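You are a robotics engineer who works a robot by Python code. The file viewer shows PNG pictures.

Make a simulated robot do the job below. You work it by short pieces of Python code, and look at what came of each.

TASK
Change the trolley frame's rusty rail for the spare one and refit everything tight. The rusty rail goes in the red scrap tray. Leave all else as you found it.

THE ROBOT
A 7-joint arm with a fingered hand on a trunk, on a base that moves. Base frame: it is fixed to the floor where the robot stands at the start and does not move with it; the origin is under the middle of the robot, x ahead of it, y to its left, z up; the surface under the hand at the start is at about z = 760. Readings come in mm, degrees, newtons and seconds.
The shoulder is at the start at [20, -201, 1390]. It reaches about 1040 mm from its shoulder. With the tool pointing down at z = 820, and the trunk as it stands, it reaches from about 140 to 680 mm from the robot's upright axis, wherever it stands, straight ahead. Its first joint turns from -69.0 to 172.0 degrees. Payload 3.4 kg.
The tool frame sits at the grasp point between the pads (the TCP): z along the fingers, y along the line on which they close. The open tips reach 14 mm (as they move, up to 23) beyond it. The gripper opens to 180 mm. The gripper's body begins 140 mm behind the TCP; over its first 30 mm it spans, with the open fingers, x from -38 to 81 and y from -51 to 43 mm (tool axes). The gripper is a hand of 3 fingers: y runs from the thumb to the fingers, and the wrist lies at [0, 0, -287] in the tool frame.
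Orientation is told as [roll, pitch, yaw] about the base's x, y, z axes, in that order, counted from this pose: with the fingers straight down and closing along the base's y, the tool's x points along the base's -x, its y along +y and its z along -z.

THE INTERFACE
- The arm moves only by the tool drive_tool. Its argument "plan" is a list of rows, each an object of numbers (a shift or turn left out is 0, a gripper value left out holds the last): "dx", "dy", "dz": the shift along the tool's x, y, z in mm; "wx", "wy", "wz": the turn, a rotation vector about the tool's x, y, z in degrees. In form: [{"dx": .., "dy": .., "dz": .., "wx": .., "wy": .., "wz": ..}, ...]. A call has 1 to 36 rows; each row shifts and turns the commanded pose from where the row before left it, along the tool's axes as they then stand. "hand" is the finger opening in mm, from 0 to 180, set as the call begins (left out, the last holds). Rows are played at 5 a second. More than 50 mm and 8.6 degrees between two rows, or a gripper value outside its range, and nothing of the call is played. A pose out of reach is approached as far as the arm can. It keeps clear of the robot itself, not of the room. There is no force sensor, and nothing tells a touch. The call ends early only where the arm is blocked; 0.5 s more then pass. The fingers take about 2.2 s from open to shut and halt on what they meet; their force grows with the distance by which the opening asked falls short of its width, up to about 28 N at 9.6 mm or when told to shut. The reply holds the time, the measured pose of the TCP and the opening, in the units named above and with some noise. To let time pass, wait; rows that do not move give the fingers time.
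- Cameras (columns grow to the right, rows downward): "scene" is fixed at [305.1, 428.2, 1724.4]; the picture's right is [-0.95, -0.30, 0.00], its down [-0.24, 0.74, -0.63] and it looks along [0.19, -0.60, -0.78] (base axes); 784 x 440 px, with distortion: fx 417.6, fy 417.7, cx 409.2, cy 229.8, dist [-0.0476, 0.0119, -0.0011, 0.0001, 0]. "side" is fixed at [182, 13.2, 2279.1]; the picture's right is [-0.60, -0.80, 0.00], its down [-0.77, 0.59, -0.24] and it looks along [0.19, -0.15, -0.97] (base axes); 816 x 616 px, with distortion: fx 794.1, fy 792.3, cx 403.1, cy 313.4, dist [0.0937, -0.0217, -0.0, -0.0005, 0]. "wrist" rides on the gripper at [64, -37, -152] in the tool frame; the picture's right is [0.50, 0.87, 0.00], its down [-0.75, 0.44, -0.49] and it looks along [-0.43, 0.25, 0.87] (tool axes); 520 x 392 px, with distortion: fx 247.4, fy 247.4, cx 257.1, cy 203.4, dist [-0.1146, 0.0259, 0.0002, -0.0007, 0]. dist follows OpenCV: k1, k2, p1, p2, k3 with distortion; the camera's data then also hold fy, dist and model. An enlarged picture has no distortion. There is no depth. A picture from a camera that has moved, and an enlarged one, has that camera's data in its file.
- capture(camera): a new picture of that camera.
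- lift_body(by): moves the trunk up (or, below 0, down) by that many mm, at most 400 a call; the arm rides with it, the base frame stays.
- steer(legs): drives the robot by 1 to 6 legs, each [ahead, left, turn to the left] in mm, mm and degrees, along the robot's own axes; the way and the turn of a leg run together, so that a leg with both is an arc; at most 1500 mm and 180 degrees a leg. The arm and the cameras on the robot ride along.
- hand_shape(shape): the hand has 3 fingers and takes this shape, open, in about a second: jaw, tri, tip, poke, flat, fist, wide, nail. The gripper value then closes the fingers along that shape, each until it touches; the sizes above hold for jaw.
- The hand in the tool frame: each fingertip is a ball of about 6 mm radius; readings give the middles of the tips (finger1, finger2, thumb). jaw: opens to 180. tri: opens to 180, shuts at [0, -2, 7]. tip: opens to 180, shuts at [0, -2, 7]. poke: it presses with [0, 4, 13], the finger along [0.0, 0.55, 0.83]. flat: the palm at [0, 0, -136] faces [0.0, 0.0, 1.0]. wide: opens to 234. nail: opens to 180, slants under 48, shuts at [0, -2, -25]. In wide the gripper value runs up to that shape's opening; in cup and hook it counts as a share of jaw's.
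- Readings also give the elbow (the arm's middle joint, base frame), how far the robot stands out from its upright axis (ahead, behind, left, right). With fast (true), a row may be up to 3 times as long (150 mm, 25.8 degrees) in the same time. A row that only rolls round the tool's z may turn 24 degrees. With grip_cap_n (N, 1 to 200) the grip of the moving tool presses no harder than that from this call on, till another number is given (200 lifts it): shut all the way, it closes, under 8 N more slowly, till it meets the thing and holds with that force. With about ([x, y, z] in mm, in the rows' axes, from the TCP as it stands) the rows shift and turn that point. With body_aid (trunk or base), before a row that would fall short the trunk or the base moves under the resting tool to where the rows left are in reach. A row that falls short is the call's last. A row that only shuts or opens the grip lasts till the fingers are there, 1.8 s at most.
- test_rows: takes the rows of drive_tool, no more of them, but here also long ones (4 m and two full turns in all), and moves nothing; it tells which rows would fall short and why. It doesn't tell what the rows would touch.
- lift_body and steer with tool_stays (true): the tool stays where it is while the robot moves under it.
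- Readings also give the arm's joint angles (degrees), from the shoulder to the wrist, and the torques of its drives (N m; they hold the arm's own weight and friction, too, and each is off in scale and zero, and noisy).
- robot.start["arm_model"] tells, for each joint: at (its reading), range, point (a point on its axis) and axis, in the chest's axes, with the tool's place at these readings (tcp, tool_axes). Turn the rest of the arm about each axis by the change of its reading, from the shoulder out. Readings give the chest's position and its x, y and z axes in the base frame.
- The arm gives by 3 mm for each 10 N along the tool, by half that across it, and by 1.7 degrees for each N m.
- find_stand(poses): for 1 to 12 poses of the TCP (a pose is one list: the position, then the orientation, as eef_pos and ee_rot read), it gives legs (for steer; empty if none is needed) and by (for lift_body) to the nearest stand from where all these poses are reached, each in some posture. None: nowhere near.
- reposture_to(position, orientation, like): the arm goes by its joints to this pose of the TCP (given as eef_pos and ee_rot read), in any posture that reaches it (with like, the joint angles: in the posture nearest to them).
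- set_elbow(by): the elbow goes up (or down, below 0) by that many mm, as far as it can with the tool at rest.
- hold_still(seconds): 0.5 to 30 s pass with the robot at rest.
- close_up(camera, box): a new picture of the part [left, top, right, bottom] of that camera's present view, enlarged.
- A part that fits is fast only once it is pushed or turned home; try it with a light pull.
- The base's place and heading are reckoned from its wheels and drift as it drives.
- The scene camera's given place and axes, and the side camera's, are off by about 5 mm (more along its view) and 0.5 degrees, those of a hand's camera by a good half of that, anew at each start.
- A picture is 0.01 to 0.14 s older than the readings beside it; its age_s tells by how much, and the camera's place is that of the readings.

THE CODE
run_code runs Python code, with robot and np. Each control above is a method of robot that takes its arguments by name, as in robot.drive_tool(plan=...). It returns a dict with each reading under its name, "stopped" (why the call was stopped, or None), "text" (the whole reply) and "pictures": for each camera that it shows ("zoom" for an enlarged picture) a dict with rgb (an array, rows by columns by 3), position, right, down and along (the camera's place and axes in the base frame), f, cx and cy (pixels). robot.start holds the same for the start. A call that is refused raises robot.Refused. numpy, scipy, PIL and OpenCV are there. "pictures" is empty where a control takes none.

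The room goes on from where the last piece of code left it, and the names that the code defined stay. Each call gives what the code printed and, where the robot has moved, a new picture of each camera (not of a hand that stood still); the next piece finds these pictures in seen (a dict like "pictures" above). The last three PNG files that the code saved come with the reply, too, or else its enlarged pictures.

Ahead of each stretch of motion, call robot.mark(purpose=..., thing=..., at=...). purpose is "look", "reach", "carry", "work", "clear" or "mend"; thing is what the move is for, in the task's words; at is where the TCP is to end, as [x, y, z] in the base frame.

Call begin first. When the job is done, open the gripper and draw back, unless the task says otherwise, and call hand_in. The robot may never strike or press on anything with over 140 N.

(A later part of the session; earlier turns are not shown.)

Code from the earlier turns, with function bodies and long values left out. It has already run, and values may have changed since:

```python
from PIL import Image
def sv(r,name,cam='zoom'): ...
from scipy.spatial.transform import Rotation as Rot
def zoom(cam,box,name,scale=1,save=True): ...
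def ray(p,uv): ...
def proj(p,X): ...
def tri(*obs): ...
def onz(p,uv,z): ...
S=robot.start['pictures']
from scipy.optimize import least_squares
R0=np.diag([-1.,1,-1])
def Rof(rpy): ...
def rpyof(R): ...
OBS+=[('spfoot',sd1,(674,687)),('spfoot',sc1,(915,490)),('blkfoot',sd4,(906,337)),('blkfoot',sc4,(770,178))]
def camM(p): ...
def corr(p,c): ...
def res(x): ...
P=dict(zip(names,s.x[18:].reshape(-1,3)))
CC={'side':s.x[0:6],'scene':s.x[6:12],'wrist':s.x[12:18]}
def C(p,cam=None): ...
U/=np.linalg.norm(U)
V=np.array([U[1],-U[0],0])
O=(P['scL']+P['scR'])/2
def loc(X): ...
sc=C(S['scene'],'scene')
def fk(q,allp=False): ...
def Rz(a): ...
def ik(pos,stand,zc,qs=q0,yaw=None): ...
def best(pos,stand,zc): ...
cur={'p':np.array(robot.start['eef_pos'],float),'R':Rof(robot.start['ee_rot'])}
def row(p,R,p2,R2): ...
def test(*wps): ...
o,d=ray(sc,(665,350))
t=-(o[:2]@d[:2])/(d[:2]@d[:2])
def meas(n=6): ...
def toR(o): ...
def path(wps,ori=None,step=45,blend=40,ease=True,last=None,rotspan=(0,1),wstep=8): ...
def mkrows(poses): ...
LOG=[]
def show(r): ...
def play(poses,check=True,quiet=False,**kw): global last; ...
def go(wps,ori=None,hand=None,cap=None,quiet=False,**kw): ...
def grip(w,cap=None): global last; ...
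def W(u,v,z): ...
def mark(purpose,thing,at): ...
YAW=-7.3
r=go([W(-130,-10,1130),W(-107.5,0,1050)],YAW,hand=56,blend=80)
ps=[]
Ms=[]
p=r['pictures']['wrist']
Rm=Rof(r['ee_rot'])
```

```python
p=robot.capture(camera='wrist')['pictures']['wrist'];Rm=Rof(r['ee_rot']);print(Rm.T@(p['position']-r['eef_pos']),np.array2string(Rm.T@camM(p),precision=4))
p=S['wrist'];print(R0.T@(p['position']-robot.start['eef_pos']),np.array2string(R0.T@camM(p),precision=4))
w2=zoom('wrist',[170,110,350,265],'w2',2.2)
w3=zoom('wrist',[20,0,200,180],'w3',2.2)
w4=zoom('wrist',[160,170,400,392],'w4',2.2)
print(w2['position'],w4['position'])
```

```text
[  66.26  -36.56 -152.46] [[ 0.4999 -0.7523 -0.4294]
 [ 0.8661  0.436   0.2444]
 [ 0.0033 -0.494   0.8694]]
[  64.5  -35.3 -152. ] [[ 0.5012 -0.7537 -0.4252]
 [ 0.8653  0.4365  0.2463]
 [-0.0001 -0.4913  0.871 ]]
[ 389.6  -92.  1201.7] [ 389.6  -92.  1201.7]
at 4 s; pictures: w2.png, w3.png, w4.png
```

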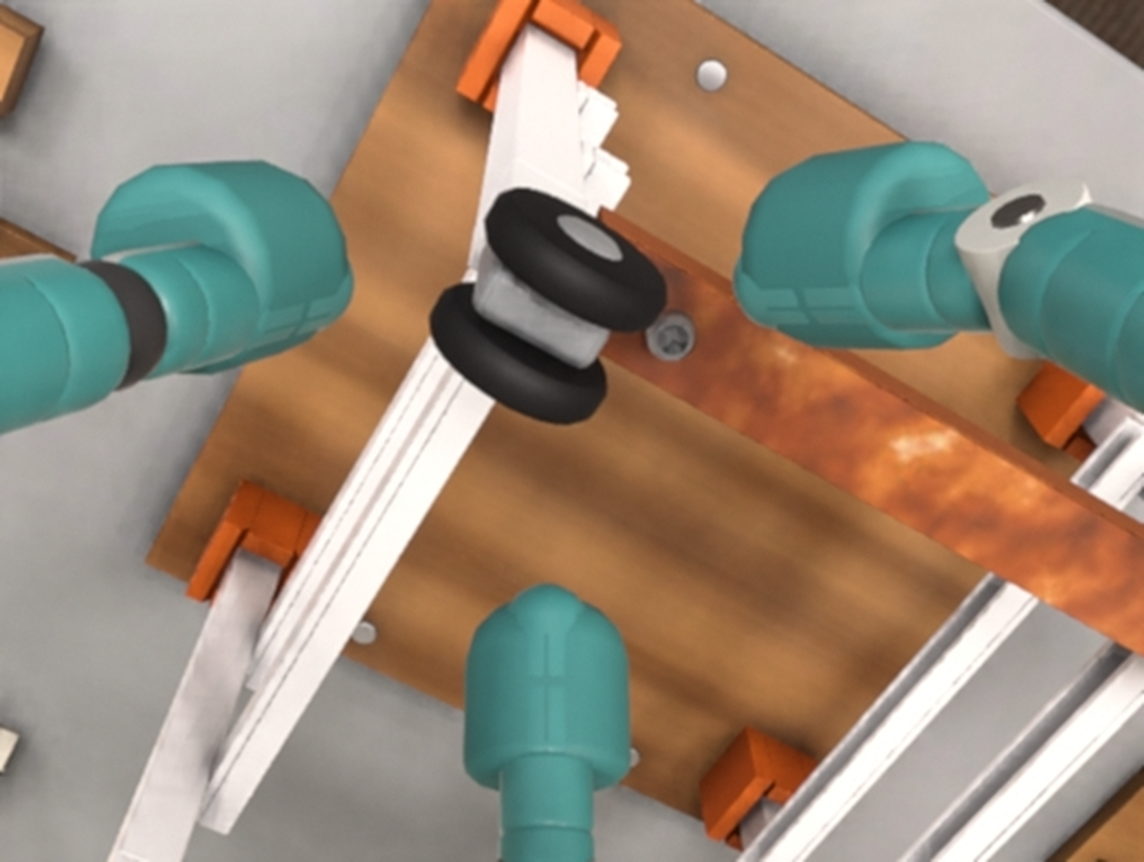

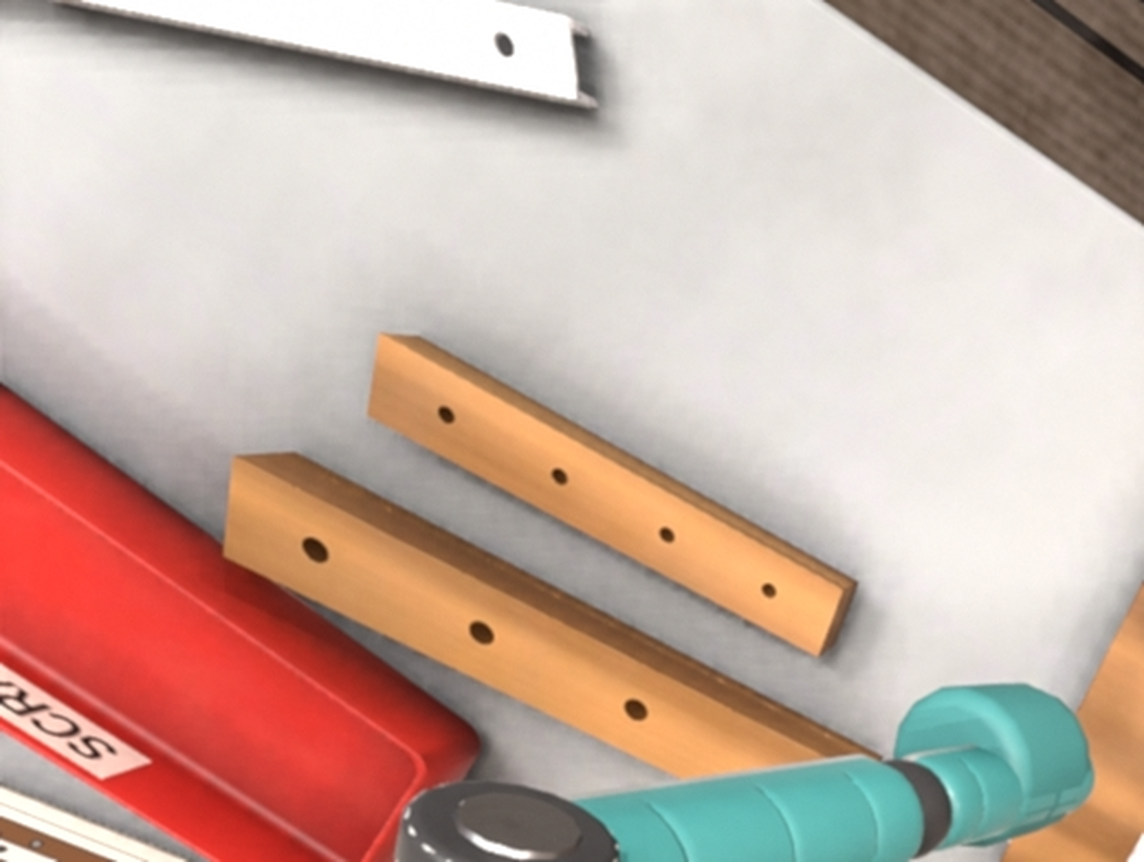

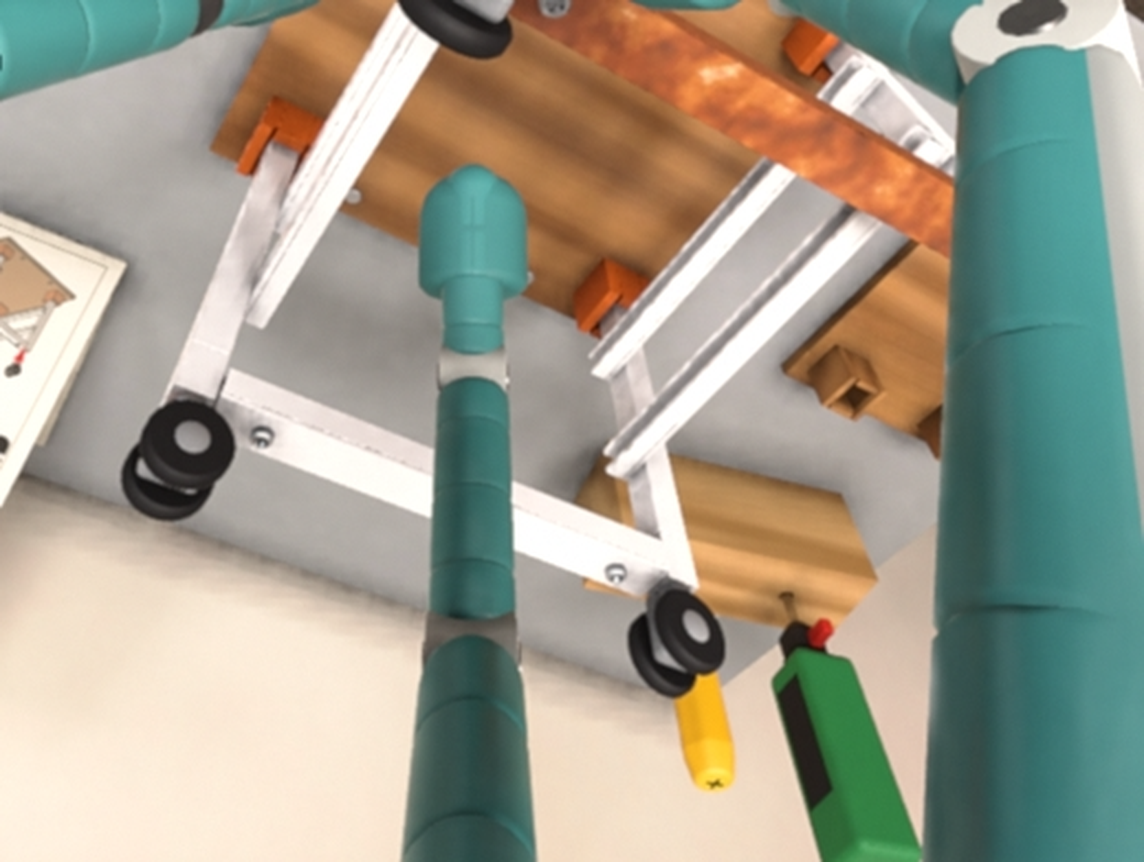

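```python
MP=np.array([64.,-37,-152]);MR=R0.T@camM(S['wrist'])
def tcp_cam(p=None):
    p=p or robot.capture(camera='wrist')['pictures']['wrist']
    R=Rot.from_matrix(camM(p)@MR.T).as_matrix();return p['position']-R@MP,R
a,b=tcp_cam();print(a,rpyof(b))
for i in range(2):
    r=robot.hold_still(seconds=0.5);show(r);print(r['fingertips']);a,b=tcp_cam();print('cam',a,rpyof(b))
t=robot.test_rows(plan=[{}]);print(t)
```

```text
[ 458.29  -63.09 1050.  ] [ 0.02 -0.25 -6.99]
t 5.0 pos [ 459.5  -63.2 1049.2] d [-1.1   2.09 -0.8 ] rot [0.1, 0.0, -6.9] w 55.7 stop None
   q [73.7, 36.8, -80.6, 125.0, 78.6, -97.2, 3.4] tq [13.74, 1.17, 9.64, 1.34, -1.01, -0.03, -0.03] chest [3.5, -4.0, 1387.1]
[[29.9, 16.9, 8.2], [-29.7, 17.2, 6.7], [0.2, -34.3, 5.9]]
cam [ 458.05  -62.96 1049.88] [ 0.02 -0.24 -6.97]
t 5.5 pos [ 459.5  -63.2 1049.1] d [-1.1   2.09 -0.9 ] rot [0.1, 0.0, -6.9] w 55.7 stop None
   q [73.7, 36.7, -80.6, 125.0, 78.6, -97.2, 3.4] tq [14.0, 1.56, 9.71, 1.41, -1.0, -0.06, -0.04] chest [3.5, -4.0, 1387.1]
[[29.9, 16.9, 8.2], [-29.7, 17.2, 6.7], [0.2, -34.3, 5.9]]
cam [ 458.13  -62.86 1049.77] [ 0.02 -0.23 -6.98]
{'stopped': None, 'text': 'every row is in reach\nfingertips at the last pose, as now bent (base frame): [[431.0, -43.0, 1043.0], [491.0, -50.0, 1044.0], [455.0, -97.0, 1044.0]]', 'every row is in reach': '', 'fingertips at the last pose, as now bent (base frame)': [[431.0, -43.0, 1043.0], [491.0, -50.0, 1044.0], [455.0, -97.0, 1044.0]], 'pictures': {}}
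at 5 s; pictures: scene, wrist, side
```

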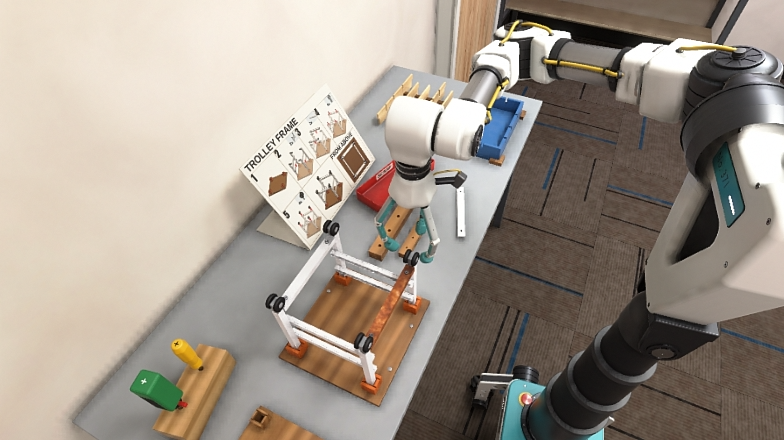

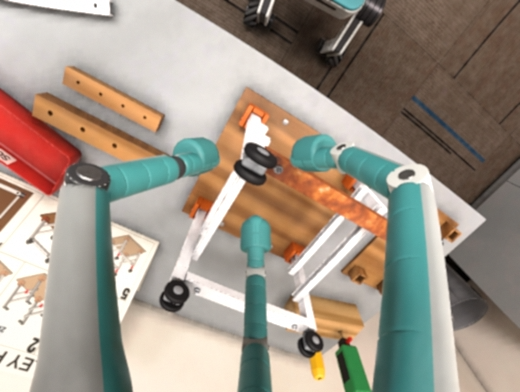

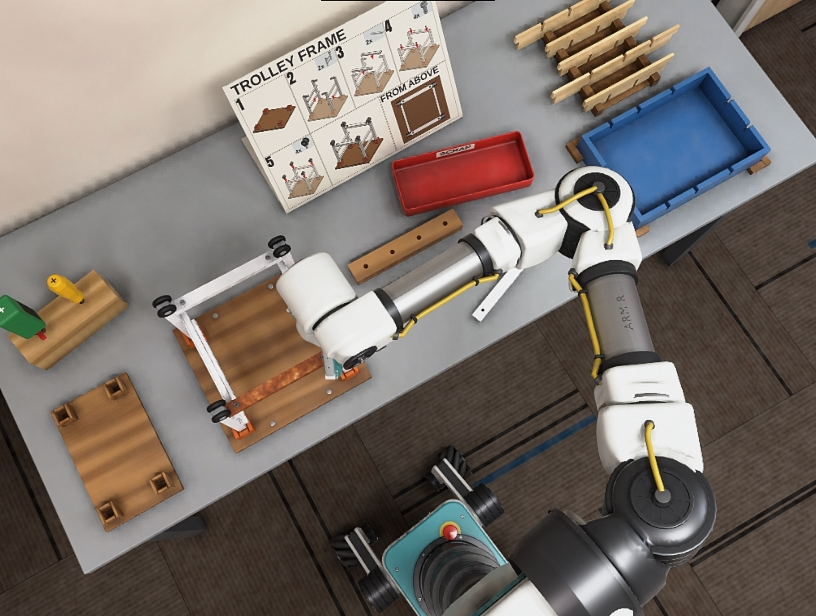

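```python
from scipy import ndimage as ndi
def blob(p,uv,rad=22,dark=True):
    g=p['rgb'].astype(float).mean(2);u,v=int(round(uv[0])),int(round(uv[1]));x0,y0=max(0,u-rad),max(0,v-rad)
    w=g[y0:v+rad+1,x0:u+rad+1];w=w if dark else -w
    bg=np.median(np.r_[w[0],w[-1],w[:,0],w[:,-1]]);c=np.percentile(w[v-y0-4:v-y0+5,u-x0-4:u-x0+5],30)
    m=w<(bg+c)/2;l,n=ndi.label(m);k=l[v-y0,u-x0]
    if k==0: return np.array(uv,float)
    m=ndi.binary_fill_holes(l==k);yy,xx=np.nonzero(m);return np.array([xx.mean()+x0,yy.mean()+y0])
OBS+=[('scR',w2,(671.5,337.5)),('hubR',w2,(589,237)),('bolt1',w2,(711,76)),('bolt2',w2,(364,633)),('scFR',w4,(260.5,439.5)),('scFL',w4,(616,574)),('ytop',w4,(715,783))]
for k,uv in {'sp1':(504,44),'sb4':(446,414),'sb3':(559,476),'sb2':(667,534),'sb1':(768,590),'cb4':(315,549),'cb3':(481,632),'cb2':(635,709)}.items(): OBS.append((k,w3,uv))
OBS=[(k,p,blob(p,uv) if k[:2] in('cb','sb') or k in('sp1','sp2') else np.array(uv,float)) for k,p,uv in OBS]
GROUPS=[['cb1','cb2','cb3','cb4'],['sb1','sb2','sb3','sb4'],['sp1','sp2'],['scR','scL','scFR','scFL'],['bolt1','bolt2','bolt3'],['hubR','hubL'],['blkc','blkc2','blkc3','yhole'],['spfoot','blkfoot']]
def BA(sp=0.,sr=0.,verbose=True):
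    global P,CC,VC
    names=sorted({o[0] for o in OBS});views=sorted({tuple(p['position']) for k,p,uv in OBS if p['cam']=='wrist'});nv=len(views) if sp else 0
    def un(x): return {'side':x[0:6],'scene':x[6:12],'wrist':x[12:18]},x[18:18+6*nv].reshape(-1,6),dict(zip(names,x[18+6*nv:].reshape(-1,3)))
    pics={id(p):p for k,p,uv in OBS}
    def res(x):
        Cc,Vv,X=un(x);cp={}
        for i,p in pics.items():
            c=Cc[p['cam']]
            if nv and p['cam']=='wrist': c=c+Vv[views.index(tuple(p['position']))]
            cp[i]=corr(p,c)
        r=[]
        for k,p,uv in OBS: r+=list((proj(cp[id(p)],X[k])-uv)/(0.7 if k[:2] in('cb','sb','sp') else 1.3))
        r+=list(x[0:6]/[4,4,8,.4,.4,.4])+list(x[6:12]/[4,4,8,.4,.4,.4])+list(x[12:18]/[2,2,3,.25,.25,.25])
        if nv: r+=list((Vv/([sp]*3+[sr]*3)).ravel())
        for g in GROUPS:
            z=np.array([X[k][2] for k in g]); r+=list((z-z.mean())/.3)
        r+=[(np.linalg.norm(X['cb1']-X['cb4'])-180)/.2,(np.linalg.norm(X['sb1']-X['sb4'])-120)/.2]
        return np.array(r)
    x0=np.r_[CC['side'],CC['scene'],CC['wrist'],np.zeros(6*nv),np.concatenate([P[k] if k in P else tri(*[(C(p),uv) for kk,p,uv in OBS if kk==k])[0] for k in names])]
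    s=least_squares(res,x0,loss='soft_l1',f_scale=2);CC,Vv,P=un(s.x);VC=dict(zip(views,Vv))
    print('cost',s.cost,CC,Vv)
    rr=s.fun[:2*len(OBS)].reshape(-1,2)
    print([(OBS[i][0],OBS[i][1]['cam'],rr[i].round(1).tolist()) for i in np.argsort(-np.linalg.norm(rr,axis=1))[:6]])
    if verbose:
        for k in names: print(k,P[k],end='; ')
        print()
BA();BA(0.7,0.15)
```

```text
cost 13.184656383367733 {'side': array([2.76, 3.15, 4.15, 0.24, 0.06, 0.11]), 'scene': array([-1.01,  1.16, -1.66,  0.02, -0.04,  0.78]), 'wrist': array([-0.85,  0.73, -0.46,  0.31,  0.08,  0.21])} []
[('yhole', 'wrist', [-0.3, -1.8]), ('scR', 'wrist', [-0.6, 1.2]), ('blkfoot', 'scene', [0.1, 1.0]), ('ytop', 'wrist', [0.3, 0.9]), ('ytop', 'wrist', [-0.2, -0.9]), ('bolt3', 'side', [0.3, -0.8])]
blkc [890.88 198.74 832.05]; blkc2 [821.63 193.41 832.07]; blkc3 [875.18 387.96 832.04]; blkfoot [821.82 193.11 761.68]; bolt1 [446.82 -15.68 775.23]; bolt2 [685.06 -47.12 775.26]; bolt3 [463.   102.92 775.28]; cb1 [ 601.56 -218.08  789.56]; cb2 [ 593.58 -277.59  789.52]; cb3 [ 585.66 -337.06  789.54]; cb4 [ 577.69 -396.51  789.54]; gtop [843.74 332.3  987.84]; hubL [475.56 148.19 994.84]; hubR [447.46 -62.25 994.88]; sb1 [ 528.18 -238.6   781.64]; sb2 [ 522.95 -278.26  781.61]; sb3 [ 517.65 -317.88  781.61]; sb4 [ 512.36 -357.54  781.57]; scFL [683.45  94.   976.37]; scFR [662.71 -64.84 976.36]; scL [485.42 120.41 976.56]; scR [464.3  -38.33 976.3 ]; sp1 [ 395.32 -348.31  774.86]; sp2 [ 432.93 -503.92  774.9 ]; spfoot [ 381.16 -330.94  761.59]; yhole [851.94 248.08 832.13]; ytop [852.36 245.95 957.59]; 
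cost 11.844205615626604 {'side': array([ 1.87,  2.36,  4.14,  0.2 ,  0.1 , -0.07]), 'scene': array([-0.2 ,  1.89, -1.54,  0.05, -0.08,  0.61]), 'wrist': array([-0.71,  0.78, -0.57,  0.31,  0.1 ,  0.04])} [[-0.01  0.15 -0.07 -0.   -0.03 -0.  ]
 [-0.08 -0.05  0.04  0.11  0.06  0.02]]
[('yhole', 'wrist', [-0.3, -1.9]), ('scR', 'wrist', [-0.6, 1.0]), ('hubR', 'wrist', [0.2, -1.0]), ('bolt3', 'side', [0.3, -0.9]), ('blkfoot', 'scene', [0.1, 0.8]), ('spfoot', 'side', [0.2, 0.8])]
blkc [889.14 199.89 831.59]; blkc2 [819.99 194.37 831.61]; blkc3 [872.86 388.96 831.57]; blkfoot [819.87 194.   761.74]; bolt1 [445.86 -15.78 774.99]; bolt2 [684.06 -46.53 775.01]; bolt3 [461.77 102.84 775.04]; cb1 [ 601.16 -217.68  789.53]; cb2 [ 593.34 -277.21  789.49]; cb3 [ 585.61 -336.7   789.52]; cb4 [ 577.82 -396.18  789.54]; gtop [841.89 333.38 987.23]; hubL [474.45 148.34 994.62]; hubR [446.97 -62.18 994.7 ]; sb1 [ 527.85 -238.44  781.63]; sb2 [ 522.73 -278.11  781.61]; sb3 [ 517.54 -317.75  781.63]; sb4 [ 512.37 -357.43  781.6 ]; scFL [682.29  94.7  976.06]; scFR [662.07 -64.16 976.08]; scL [484.37 120.57 976.3 ]; scR [463.71 -38.23 976.07]; sp1 [ 395.28 -348.58  775.01]; sp2 [ 433.33 -504.06  775.08]; spfoot [ 381.1  -331.26  761.66]; yhole [850.09 249.1  831.67]; ytop [850.78 247.08 956.88];
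at 5 s; pictures: none, as the robot has not moved
```

```python
BA(0.4,0.08,False)
U=(P['scL']-P['scR']+P['scFL']-P['scFR']);U[2]=0;U/=np.linalg.norm(U);V=np.array([U[1],-U[0],0]);O=(P['scL']+P['scR'])/2;O[2]=0
print(np.degrees(np.arctan2(U[0],U[1])),loc(P['hubR']),loc(P['hubL']))
def aim(X,yaw=None,r=None):
    """commanded pose that should make the reading X, given the present offset"""
    r=r or last
    return np.array(X,float)+cur['p']-np.array(r['eef_pos'])
last=r
tg=W(-106.6,0,995)
mark('reach','caster over the right end of the rusty rail',tg)
go([aim(tg)],-7.7,step=20)
grip(0,cap=28)
a=zoom('wrist',[200,140,320,230],'a',2);zoom('scene',[380,235,450,280],'b',1.3);print(tcp_cam()[0])
```

```text
cost 12.32484852562003 {'side': array([ 2.07,  2.73,  4.18,  0.21,  0.1 , -0.01]), 'scene': array([-0.43,  1.69, -1.51,  0.05, -0.06,  0.67]), 'wrist': array([-0.77,  0.75, -0.6 ,  0.34,  0.09,  0.1 ])} [[-0.02  0.08 -0.05 -0.02 -0.02 -0.  ]
 [-0.01 -0.05  0.04  0.05  0.03  0.01]]
[('yhole', 'wrist', [-0.3, -1.9]), ('scR', 'wrist', [-0.6, 1.1]), ('hubR', 'wrist', [0.2, -0.9]), ('bolt3', 'side', [0.3, -0.9]), ('blkfoot', 'scene', [0.1, 0.9]), ('spfoot', 'side', [0.2, 0.8])]
7.394012277714795 [-105.96  -13.66  994.84] [106.33 -13.29 994.77]
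t 6.9 pos [460.2 -65.4 997.5] d [-1.42  1.34  1.6 ] rot [0.0, 0.0, -7.4] w 55.7 stop None
   q [69.2, 36.8, -83.9, 122.9, 72.2, -93.6, 2.1] tq [13.34, 2.48, 9.3, 2.32, -1.1, 0.03, -0.04] chest [3.4, -4.0, 1387.1]
t 9.0 pos [460.6 -65.5 996.2] d [-1.02  1.24  0.3 ] rot [0.0, 0.0, -7.4] w 22.5 stop None
   q [69.1, 36.8, -84.0, 122.9, 72.1, -93.5, 2.1] tq [14.0, 1.44, 10.66, 3.29, -1.15, 0.46, 0.01] chest [3.7, -4.3, 1387.1]
   tips [[15.4, 7.4, 6.6], [-18.4, 8.7, 6.0], [0.1, -11.4, 5.8]]
[458.94 -65.31 995.44]
at 9 s; pictures: scene, wrist, side, a.png, b.png
```

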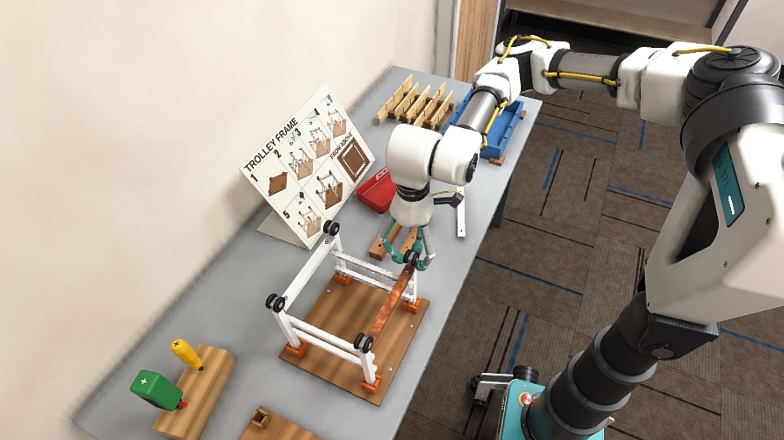

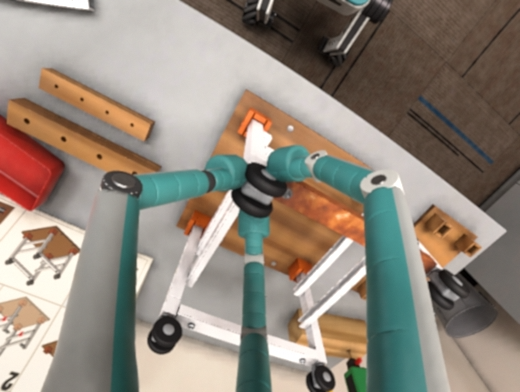

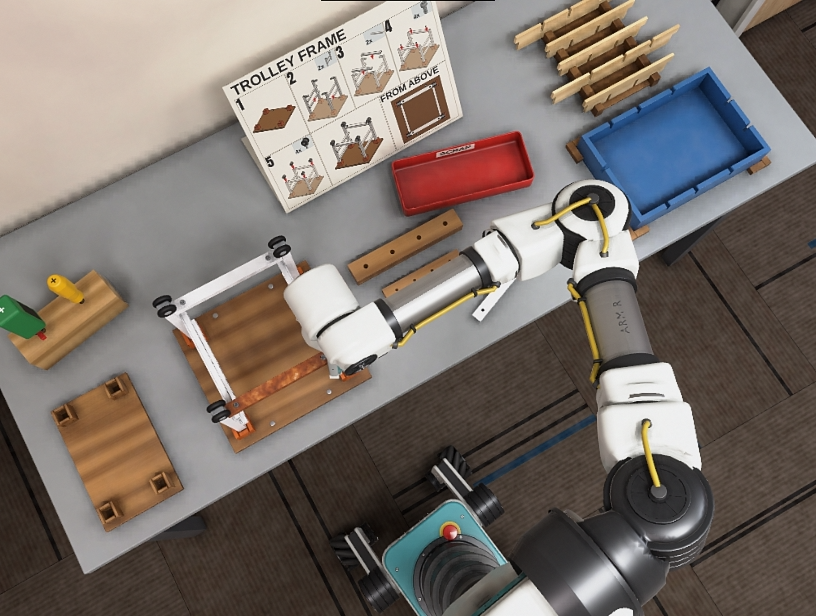

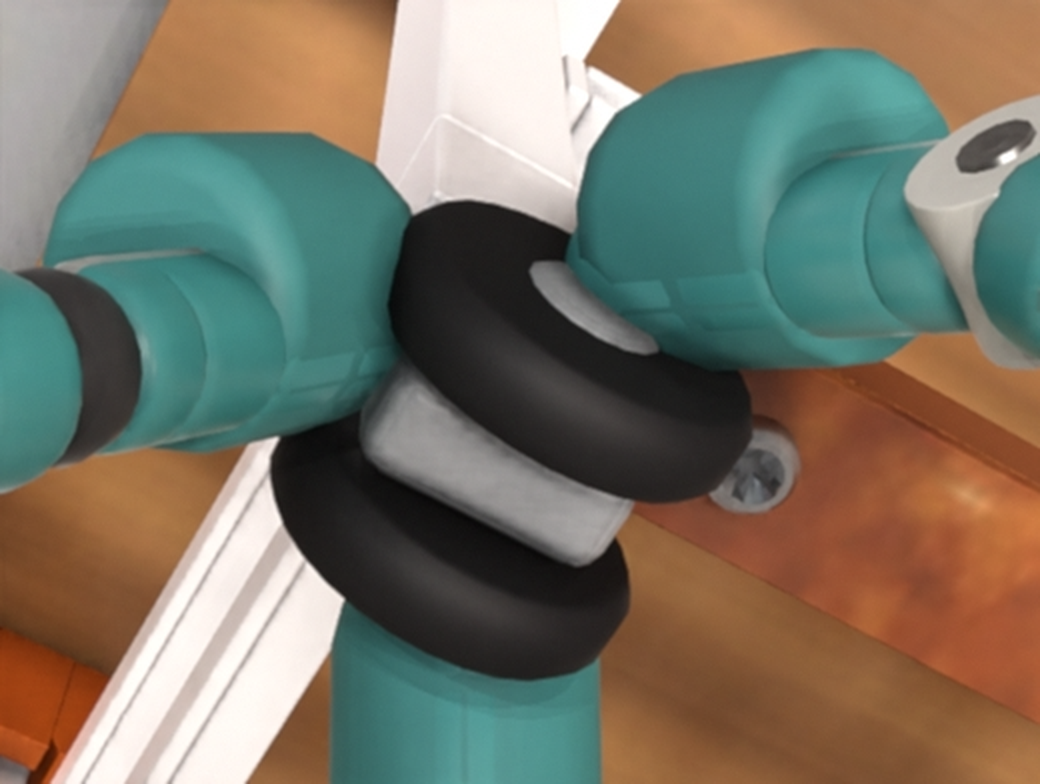

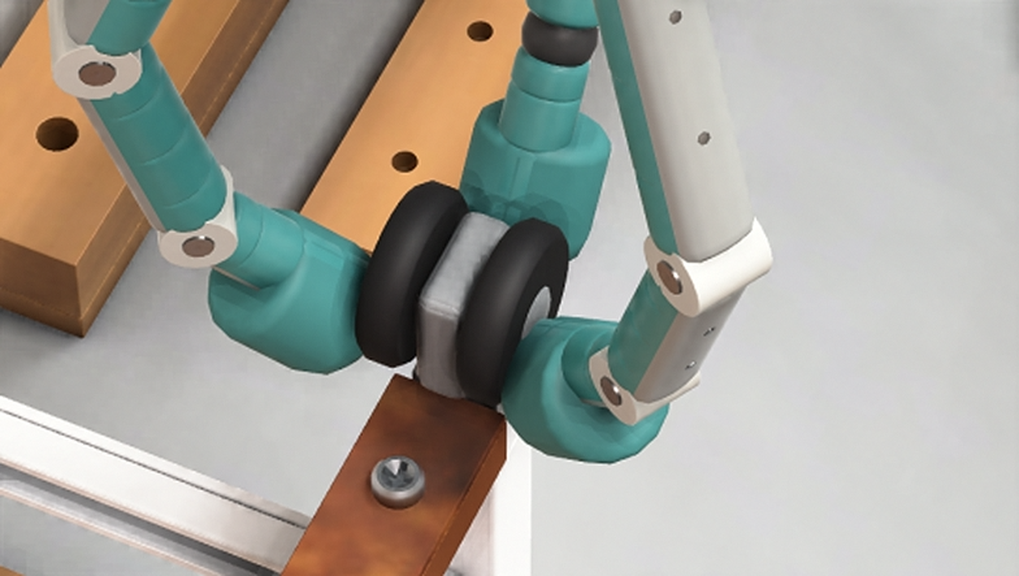

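```python
gR=dict(cmd=cur['p'].copy(),read=np.array(last['eef_pos']),cam=tcp_cam(),pic=a)
mark('work','pull the right caster out of its post',np.array(last['eef_pos'])+[0,0,45])
go([cur['p']+[0,0,14]],step=3)
print(last['fingertips'])
zoom('wrist',[200,140,320,230],'a',2);zoom('scene',[380,235,450,280],'b',1.3);zoom('scene',[250,210,450,410],'c',1.3);print(tcp_cam()[0])
```

```text
t 11.0 pos [ 460.3  -65.8 1009.9] d [-1.32  0.94 -0.  ] rot [0.1, 0.0, -7.4] w 19.8 stop None
   q [70.1, 36.9, -82.9, 123.6, 73.8, -94.6, 2.5] tq [14.62, 1.77, 9.88, 2.02, -1.35, -0.24, 0.0] chest [4.2, -5.6, 1387.8]
[[12.2, 6.0, 7.5], [-17.4, 8.2, 5.7], [0.5, -5.4, 4.5]]
[ 458.8   -64.6  1010.19]
at 11 s; pictures: scene, wrist, side, a.png, b.png, c.png
```

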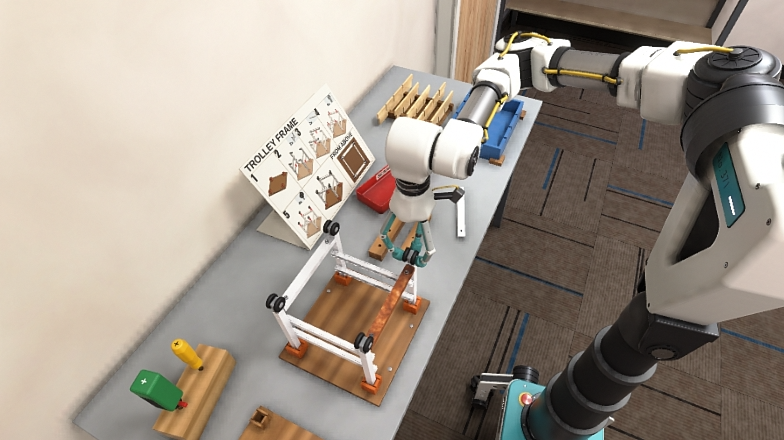

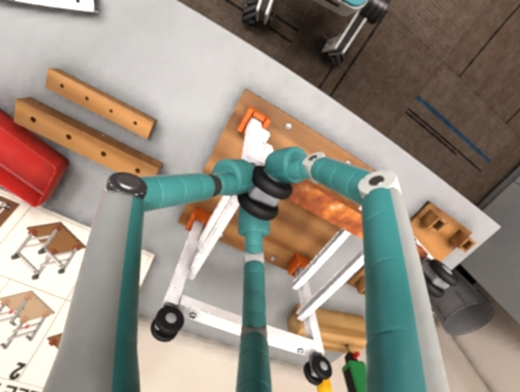

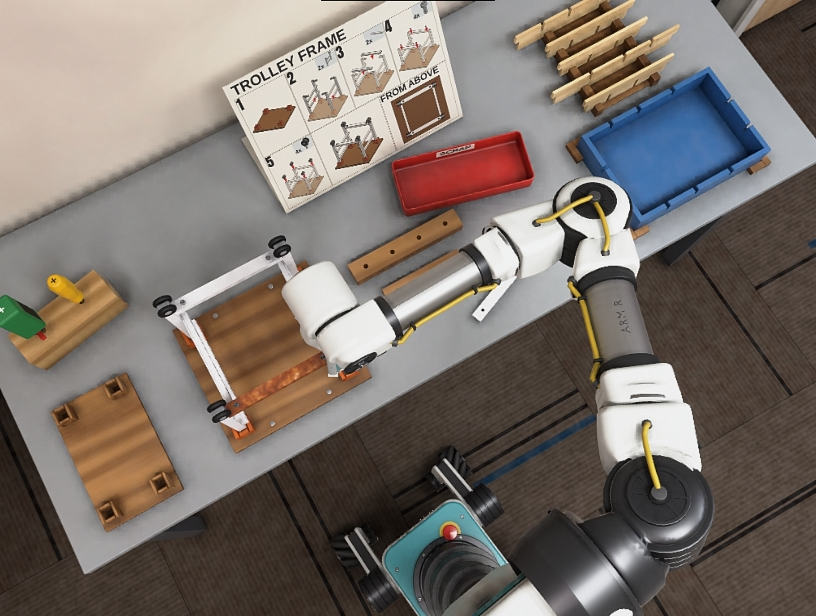

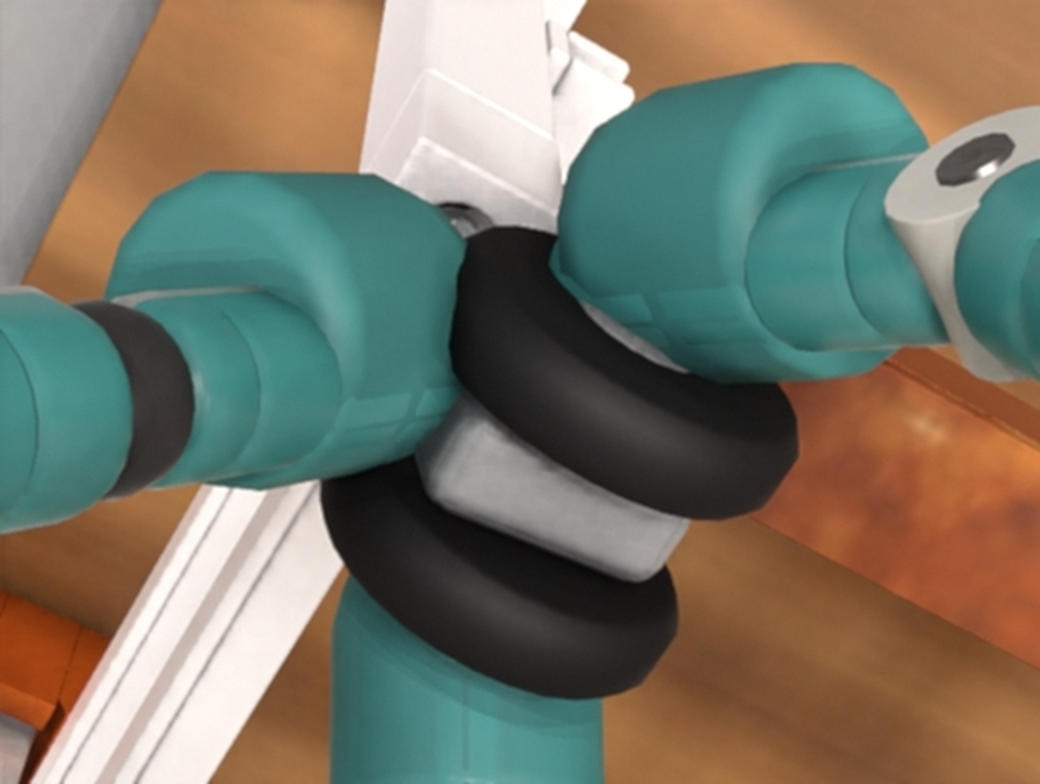

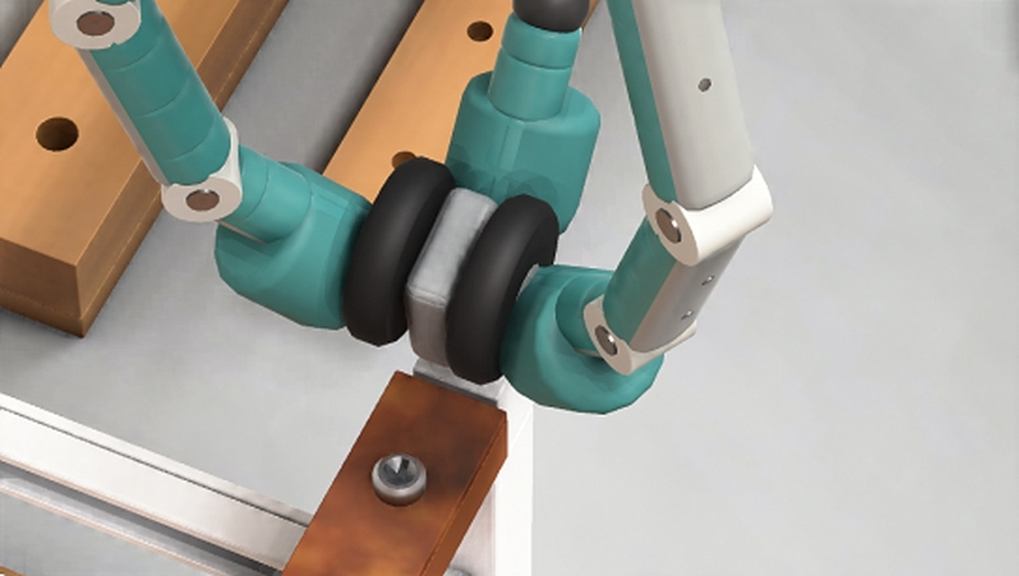

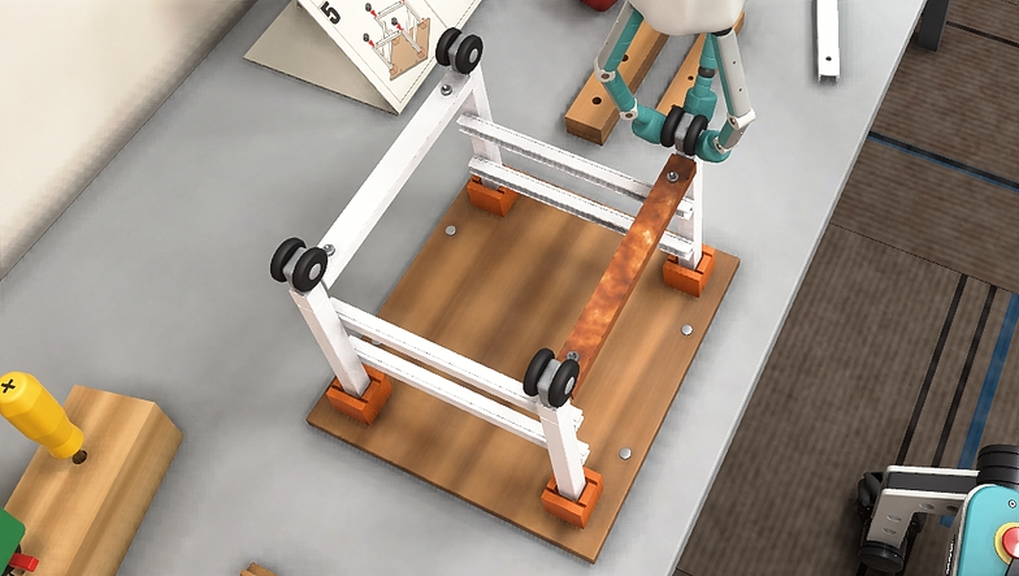

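```python
go([cur['p']+[0,0,36]],step=10)
print(last['fingertips'])
a=zoom('wrist',[200,140,320,230],'a',2);b=zoom('scene',[380,228,450,273],'b',1.3);c=zoom('side',[295,325,375,385],'c',1.3);print(tcp_cam()[0])
```

```text
t 12.9 pos [ 459.9  -65.  1046.3] d [-1.72  1.74  0.4 ] rot [0.0, 0.0, -7.4] w 17.9 stop None
   q [73.5, 36.9, -80.9, 124.7, 78.3, -96.8, 3.5] tq [14.43, 2.15, 10.1, 1.72, -0.92, -0.17, 0.05] chest [4.8, -5.1, 1389.0]
[[12.2, 6.0, 7.5], [-16.2, 8.7, 5.5], [-0.2, -5.8, 5.1]]
[ 459.19  -64.43 1046.42]
at 13 s; pictures: scene, wrist, side, a.png, b.png, c.png
```

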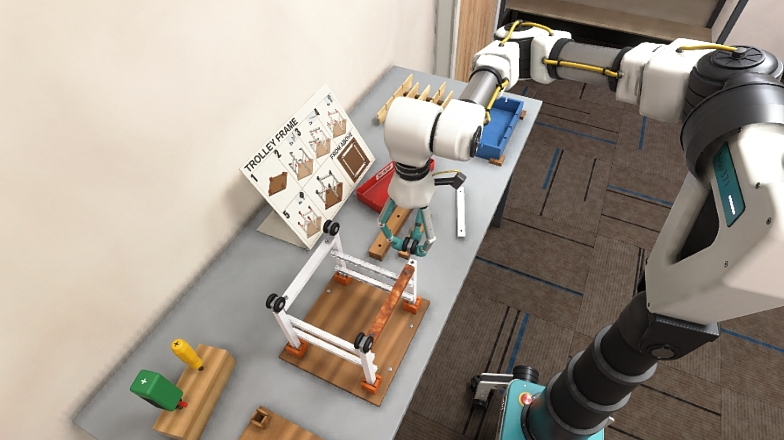

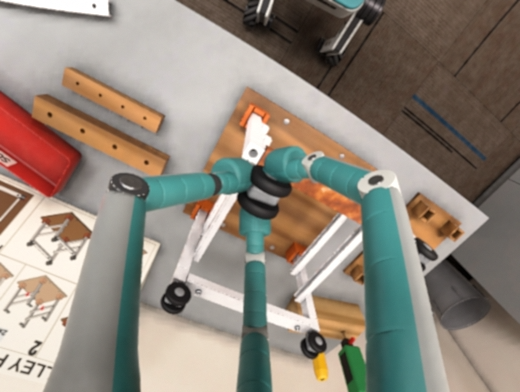

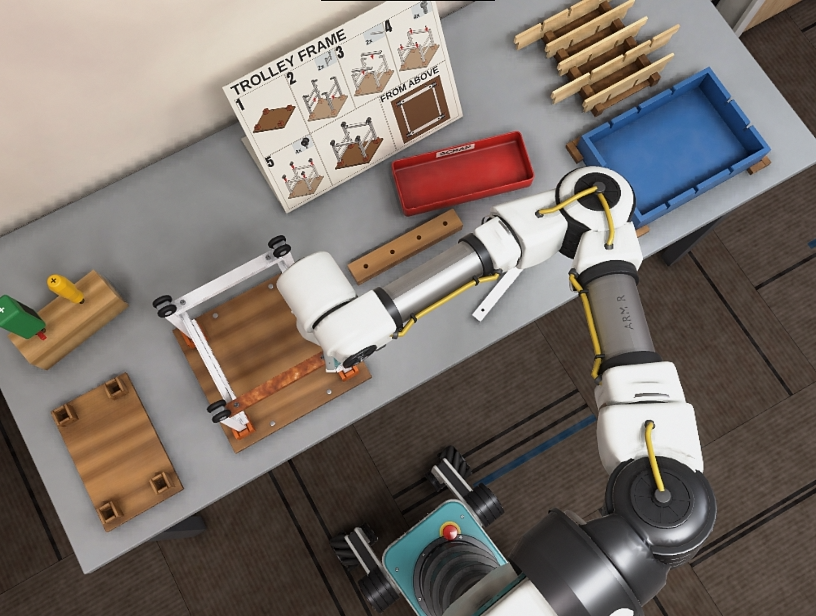

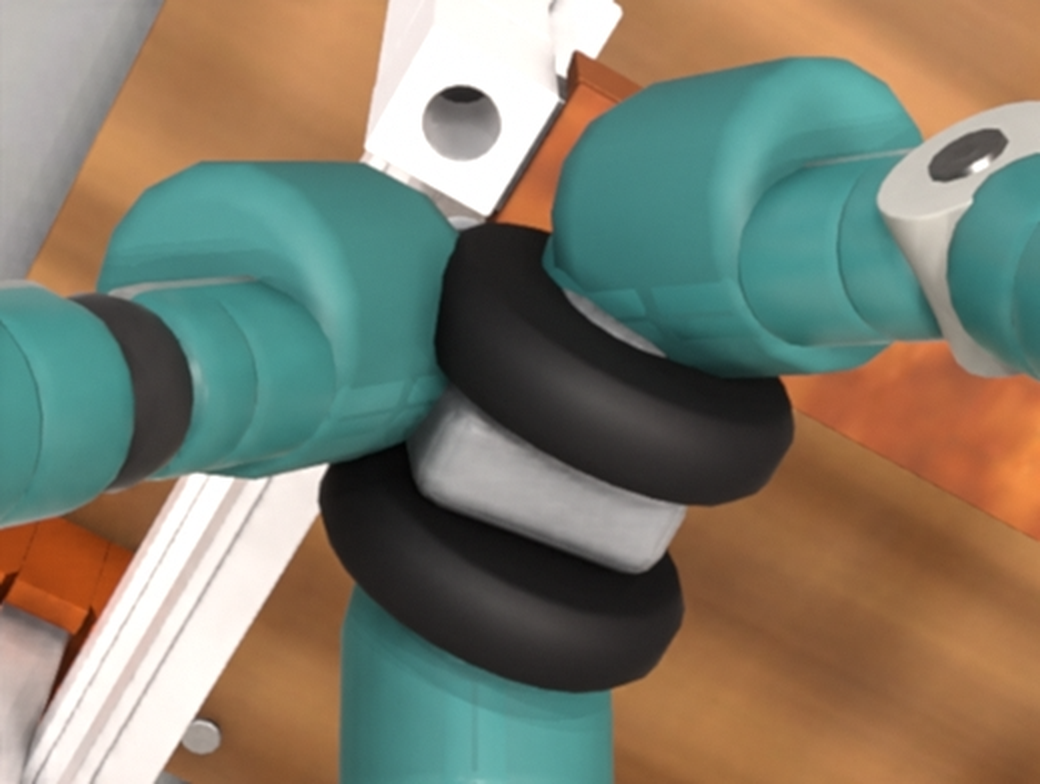

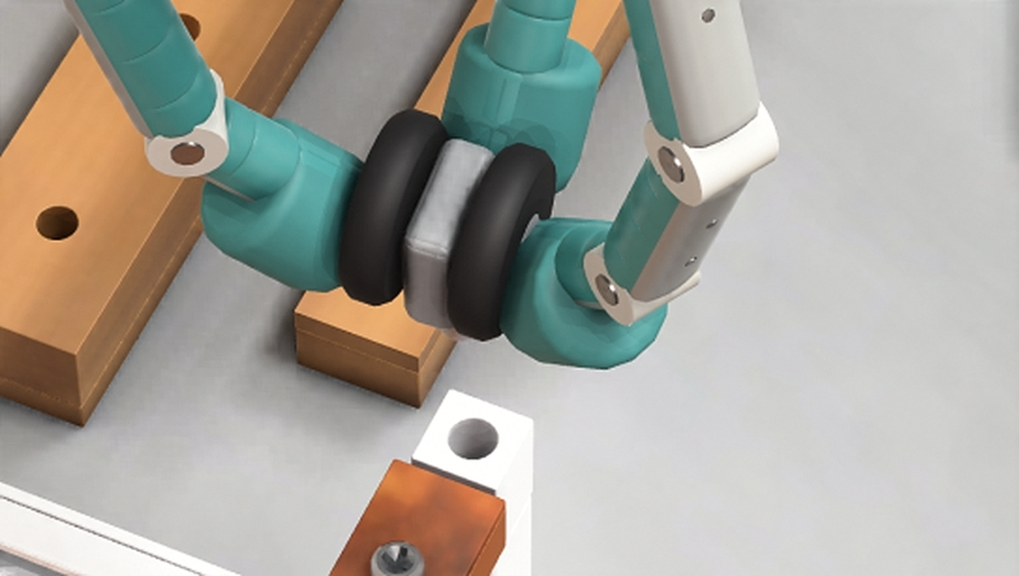

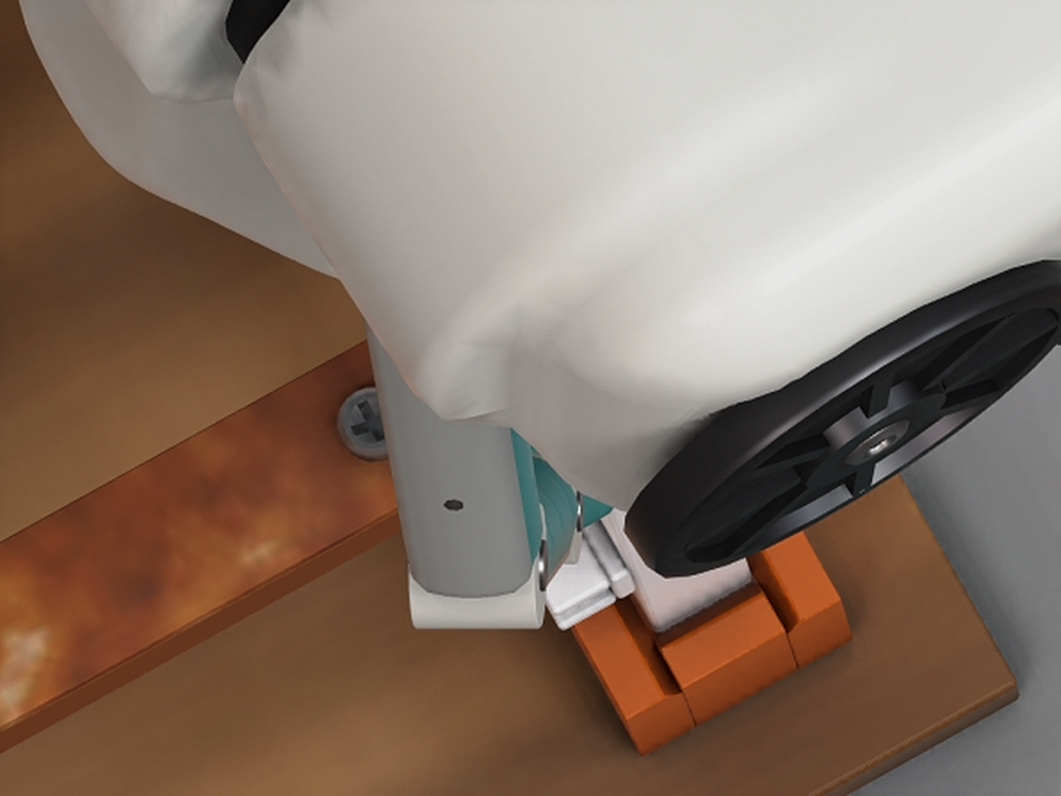

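```python
holdR=dict(w=a,s=b,read=np.array(last['eef_pos']),rot=last['ee_rot'],cmd=cur['p'].copy())
OBS+=[('postR',a,np.array([461.5,122.5])),('postR',b,np.array([472.5,438.5]))]
print(tri((C(a),(461.5,122.5)),(C(b),(472.5,438.5))),loc(tri((C(a),(461.5,122.5)),(C(b),(472.5,438.5)))[0]))
zoom('wrist',[145,270,215,322],'a2',1.6)
zoom('side',[285,133,325,163],'b2',1.0)
im=Image.fromarray(a['rgb']).crop((400,170,560,290)).resize((800,600),Image.BICUBIC);im2=Image.fromarray(b['rgb']).crop((370,260,530,380)).resize((800,600),Image.BICUBIC)
Image.fromarray(np.hstack([np.array(im),np.array(im2)])).save('c2.png')
```

```text
(array([459.58, -68.42, 971.47]), [0.07, 0.07]) [-110.46   -0.44  971.47]
at 13 s; pictures: a2.png, b2.png, c2.png
```

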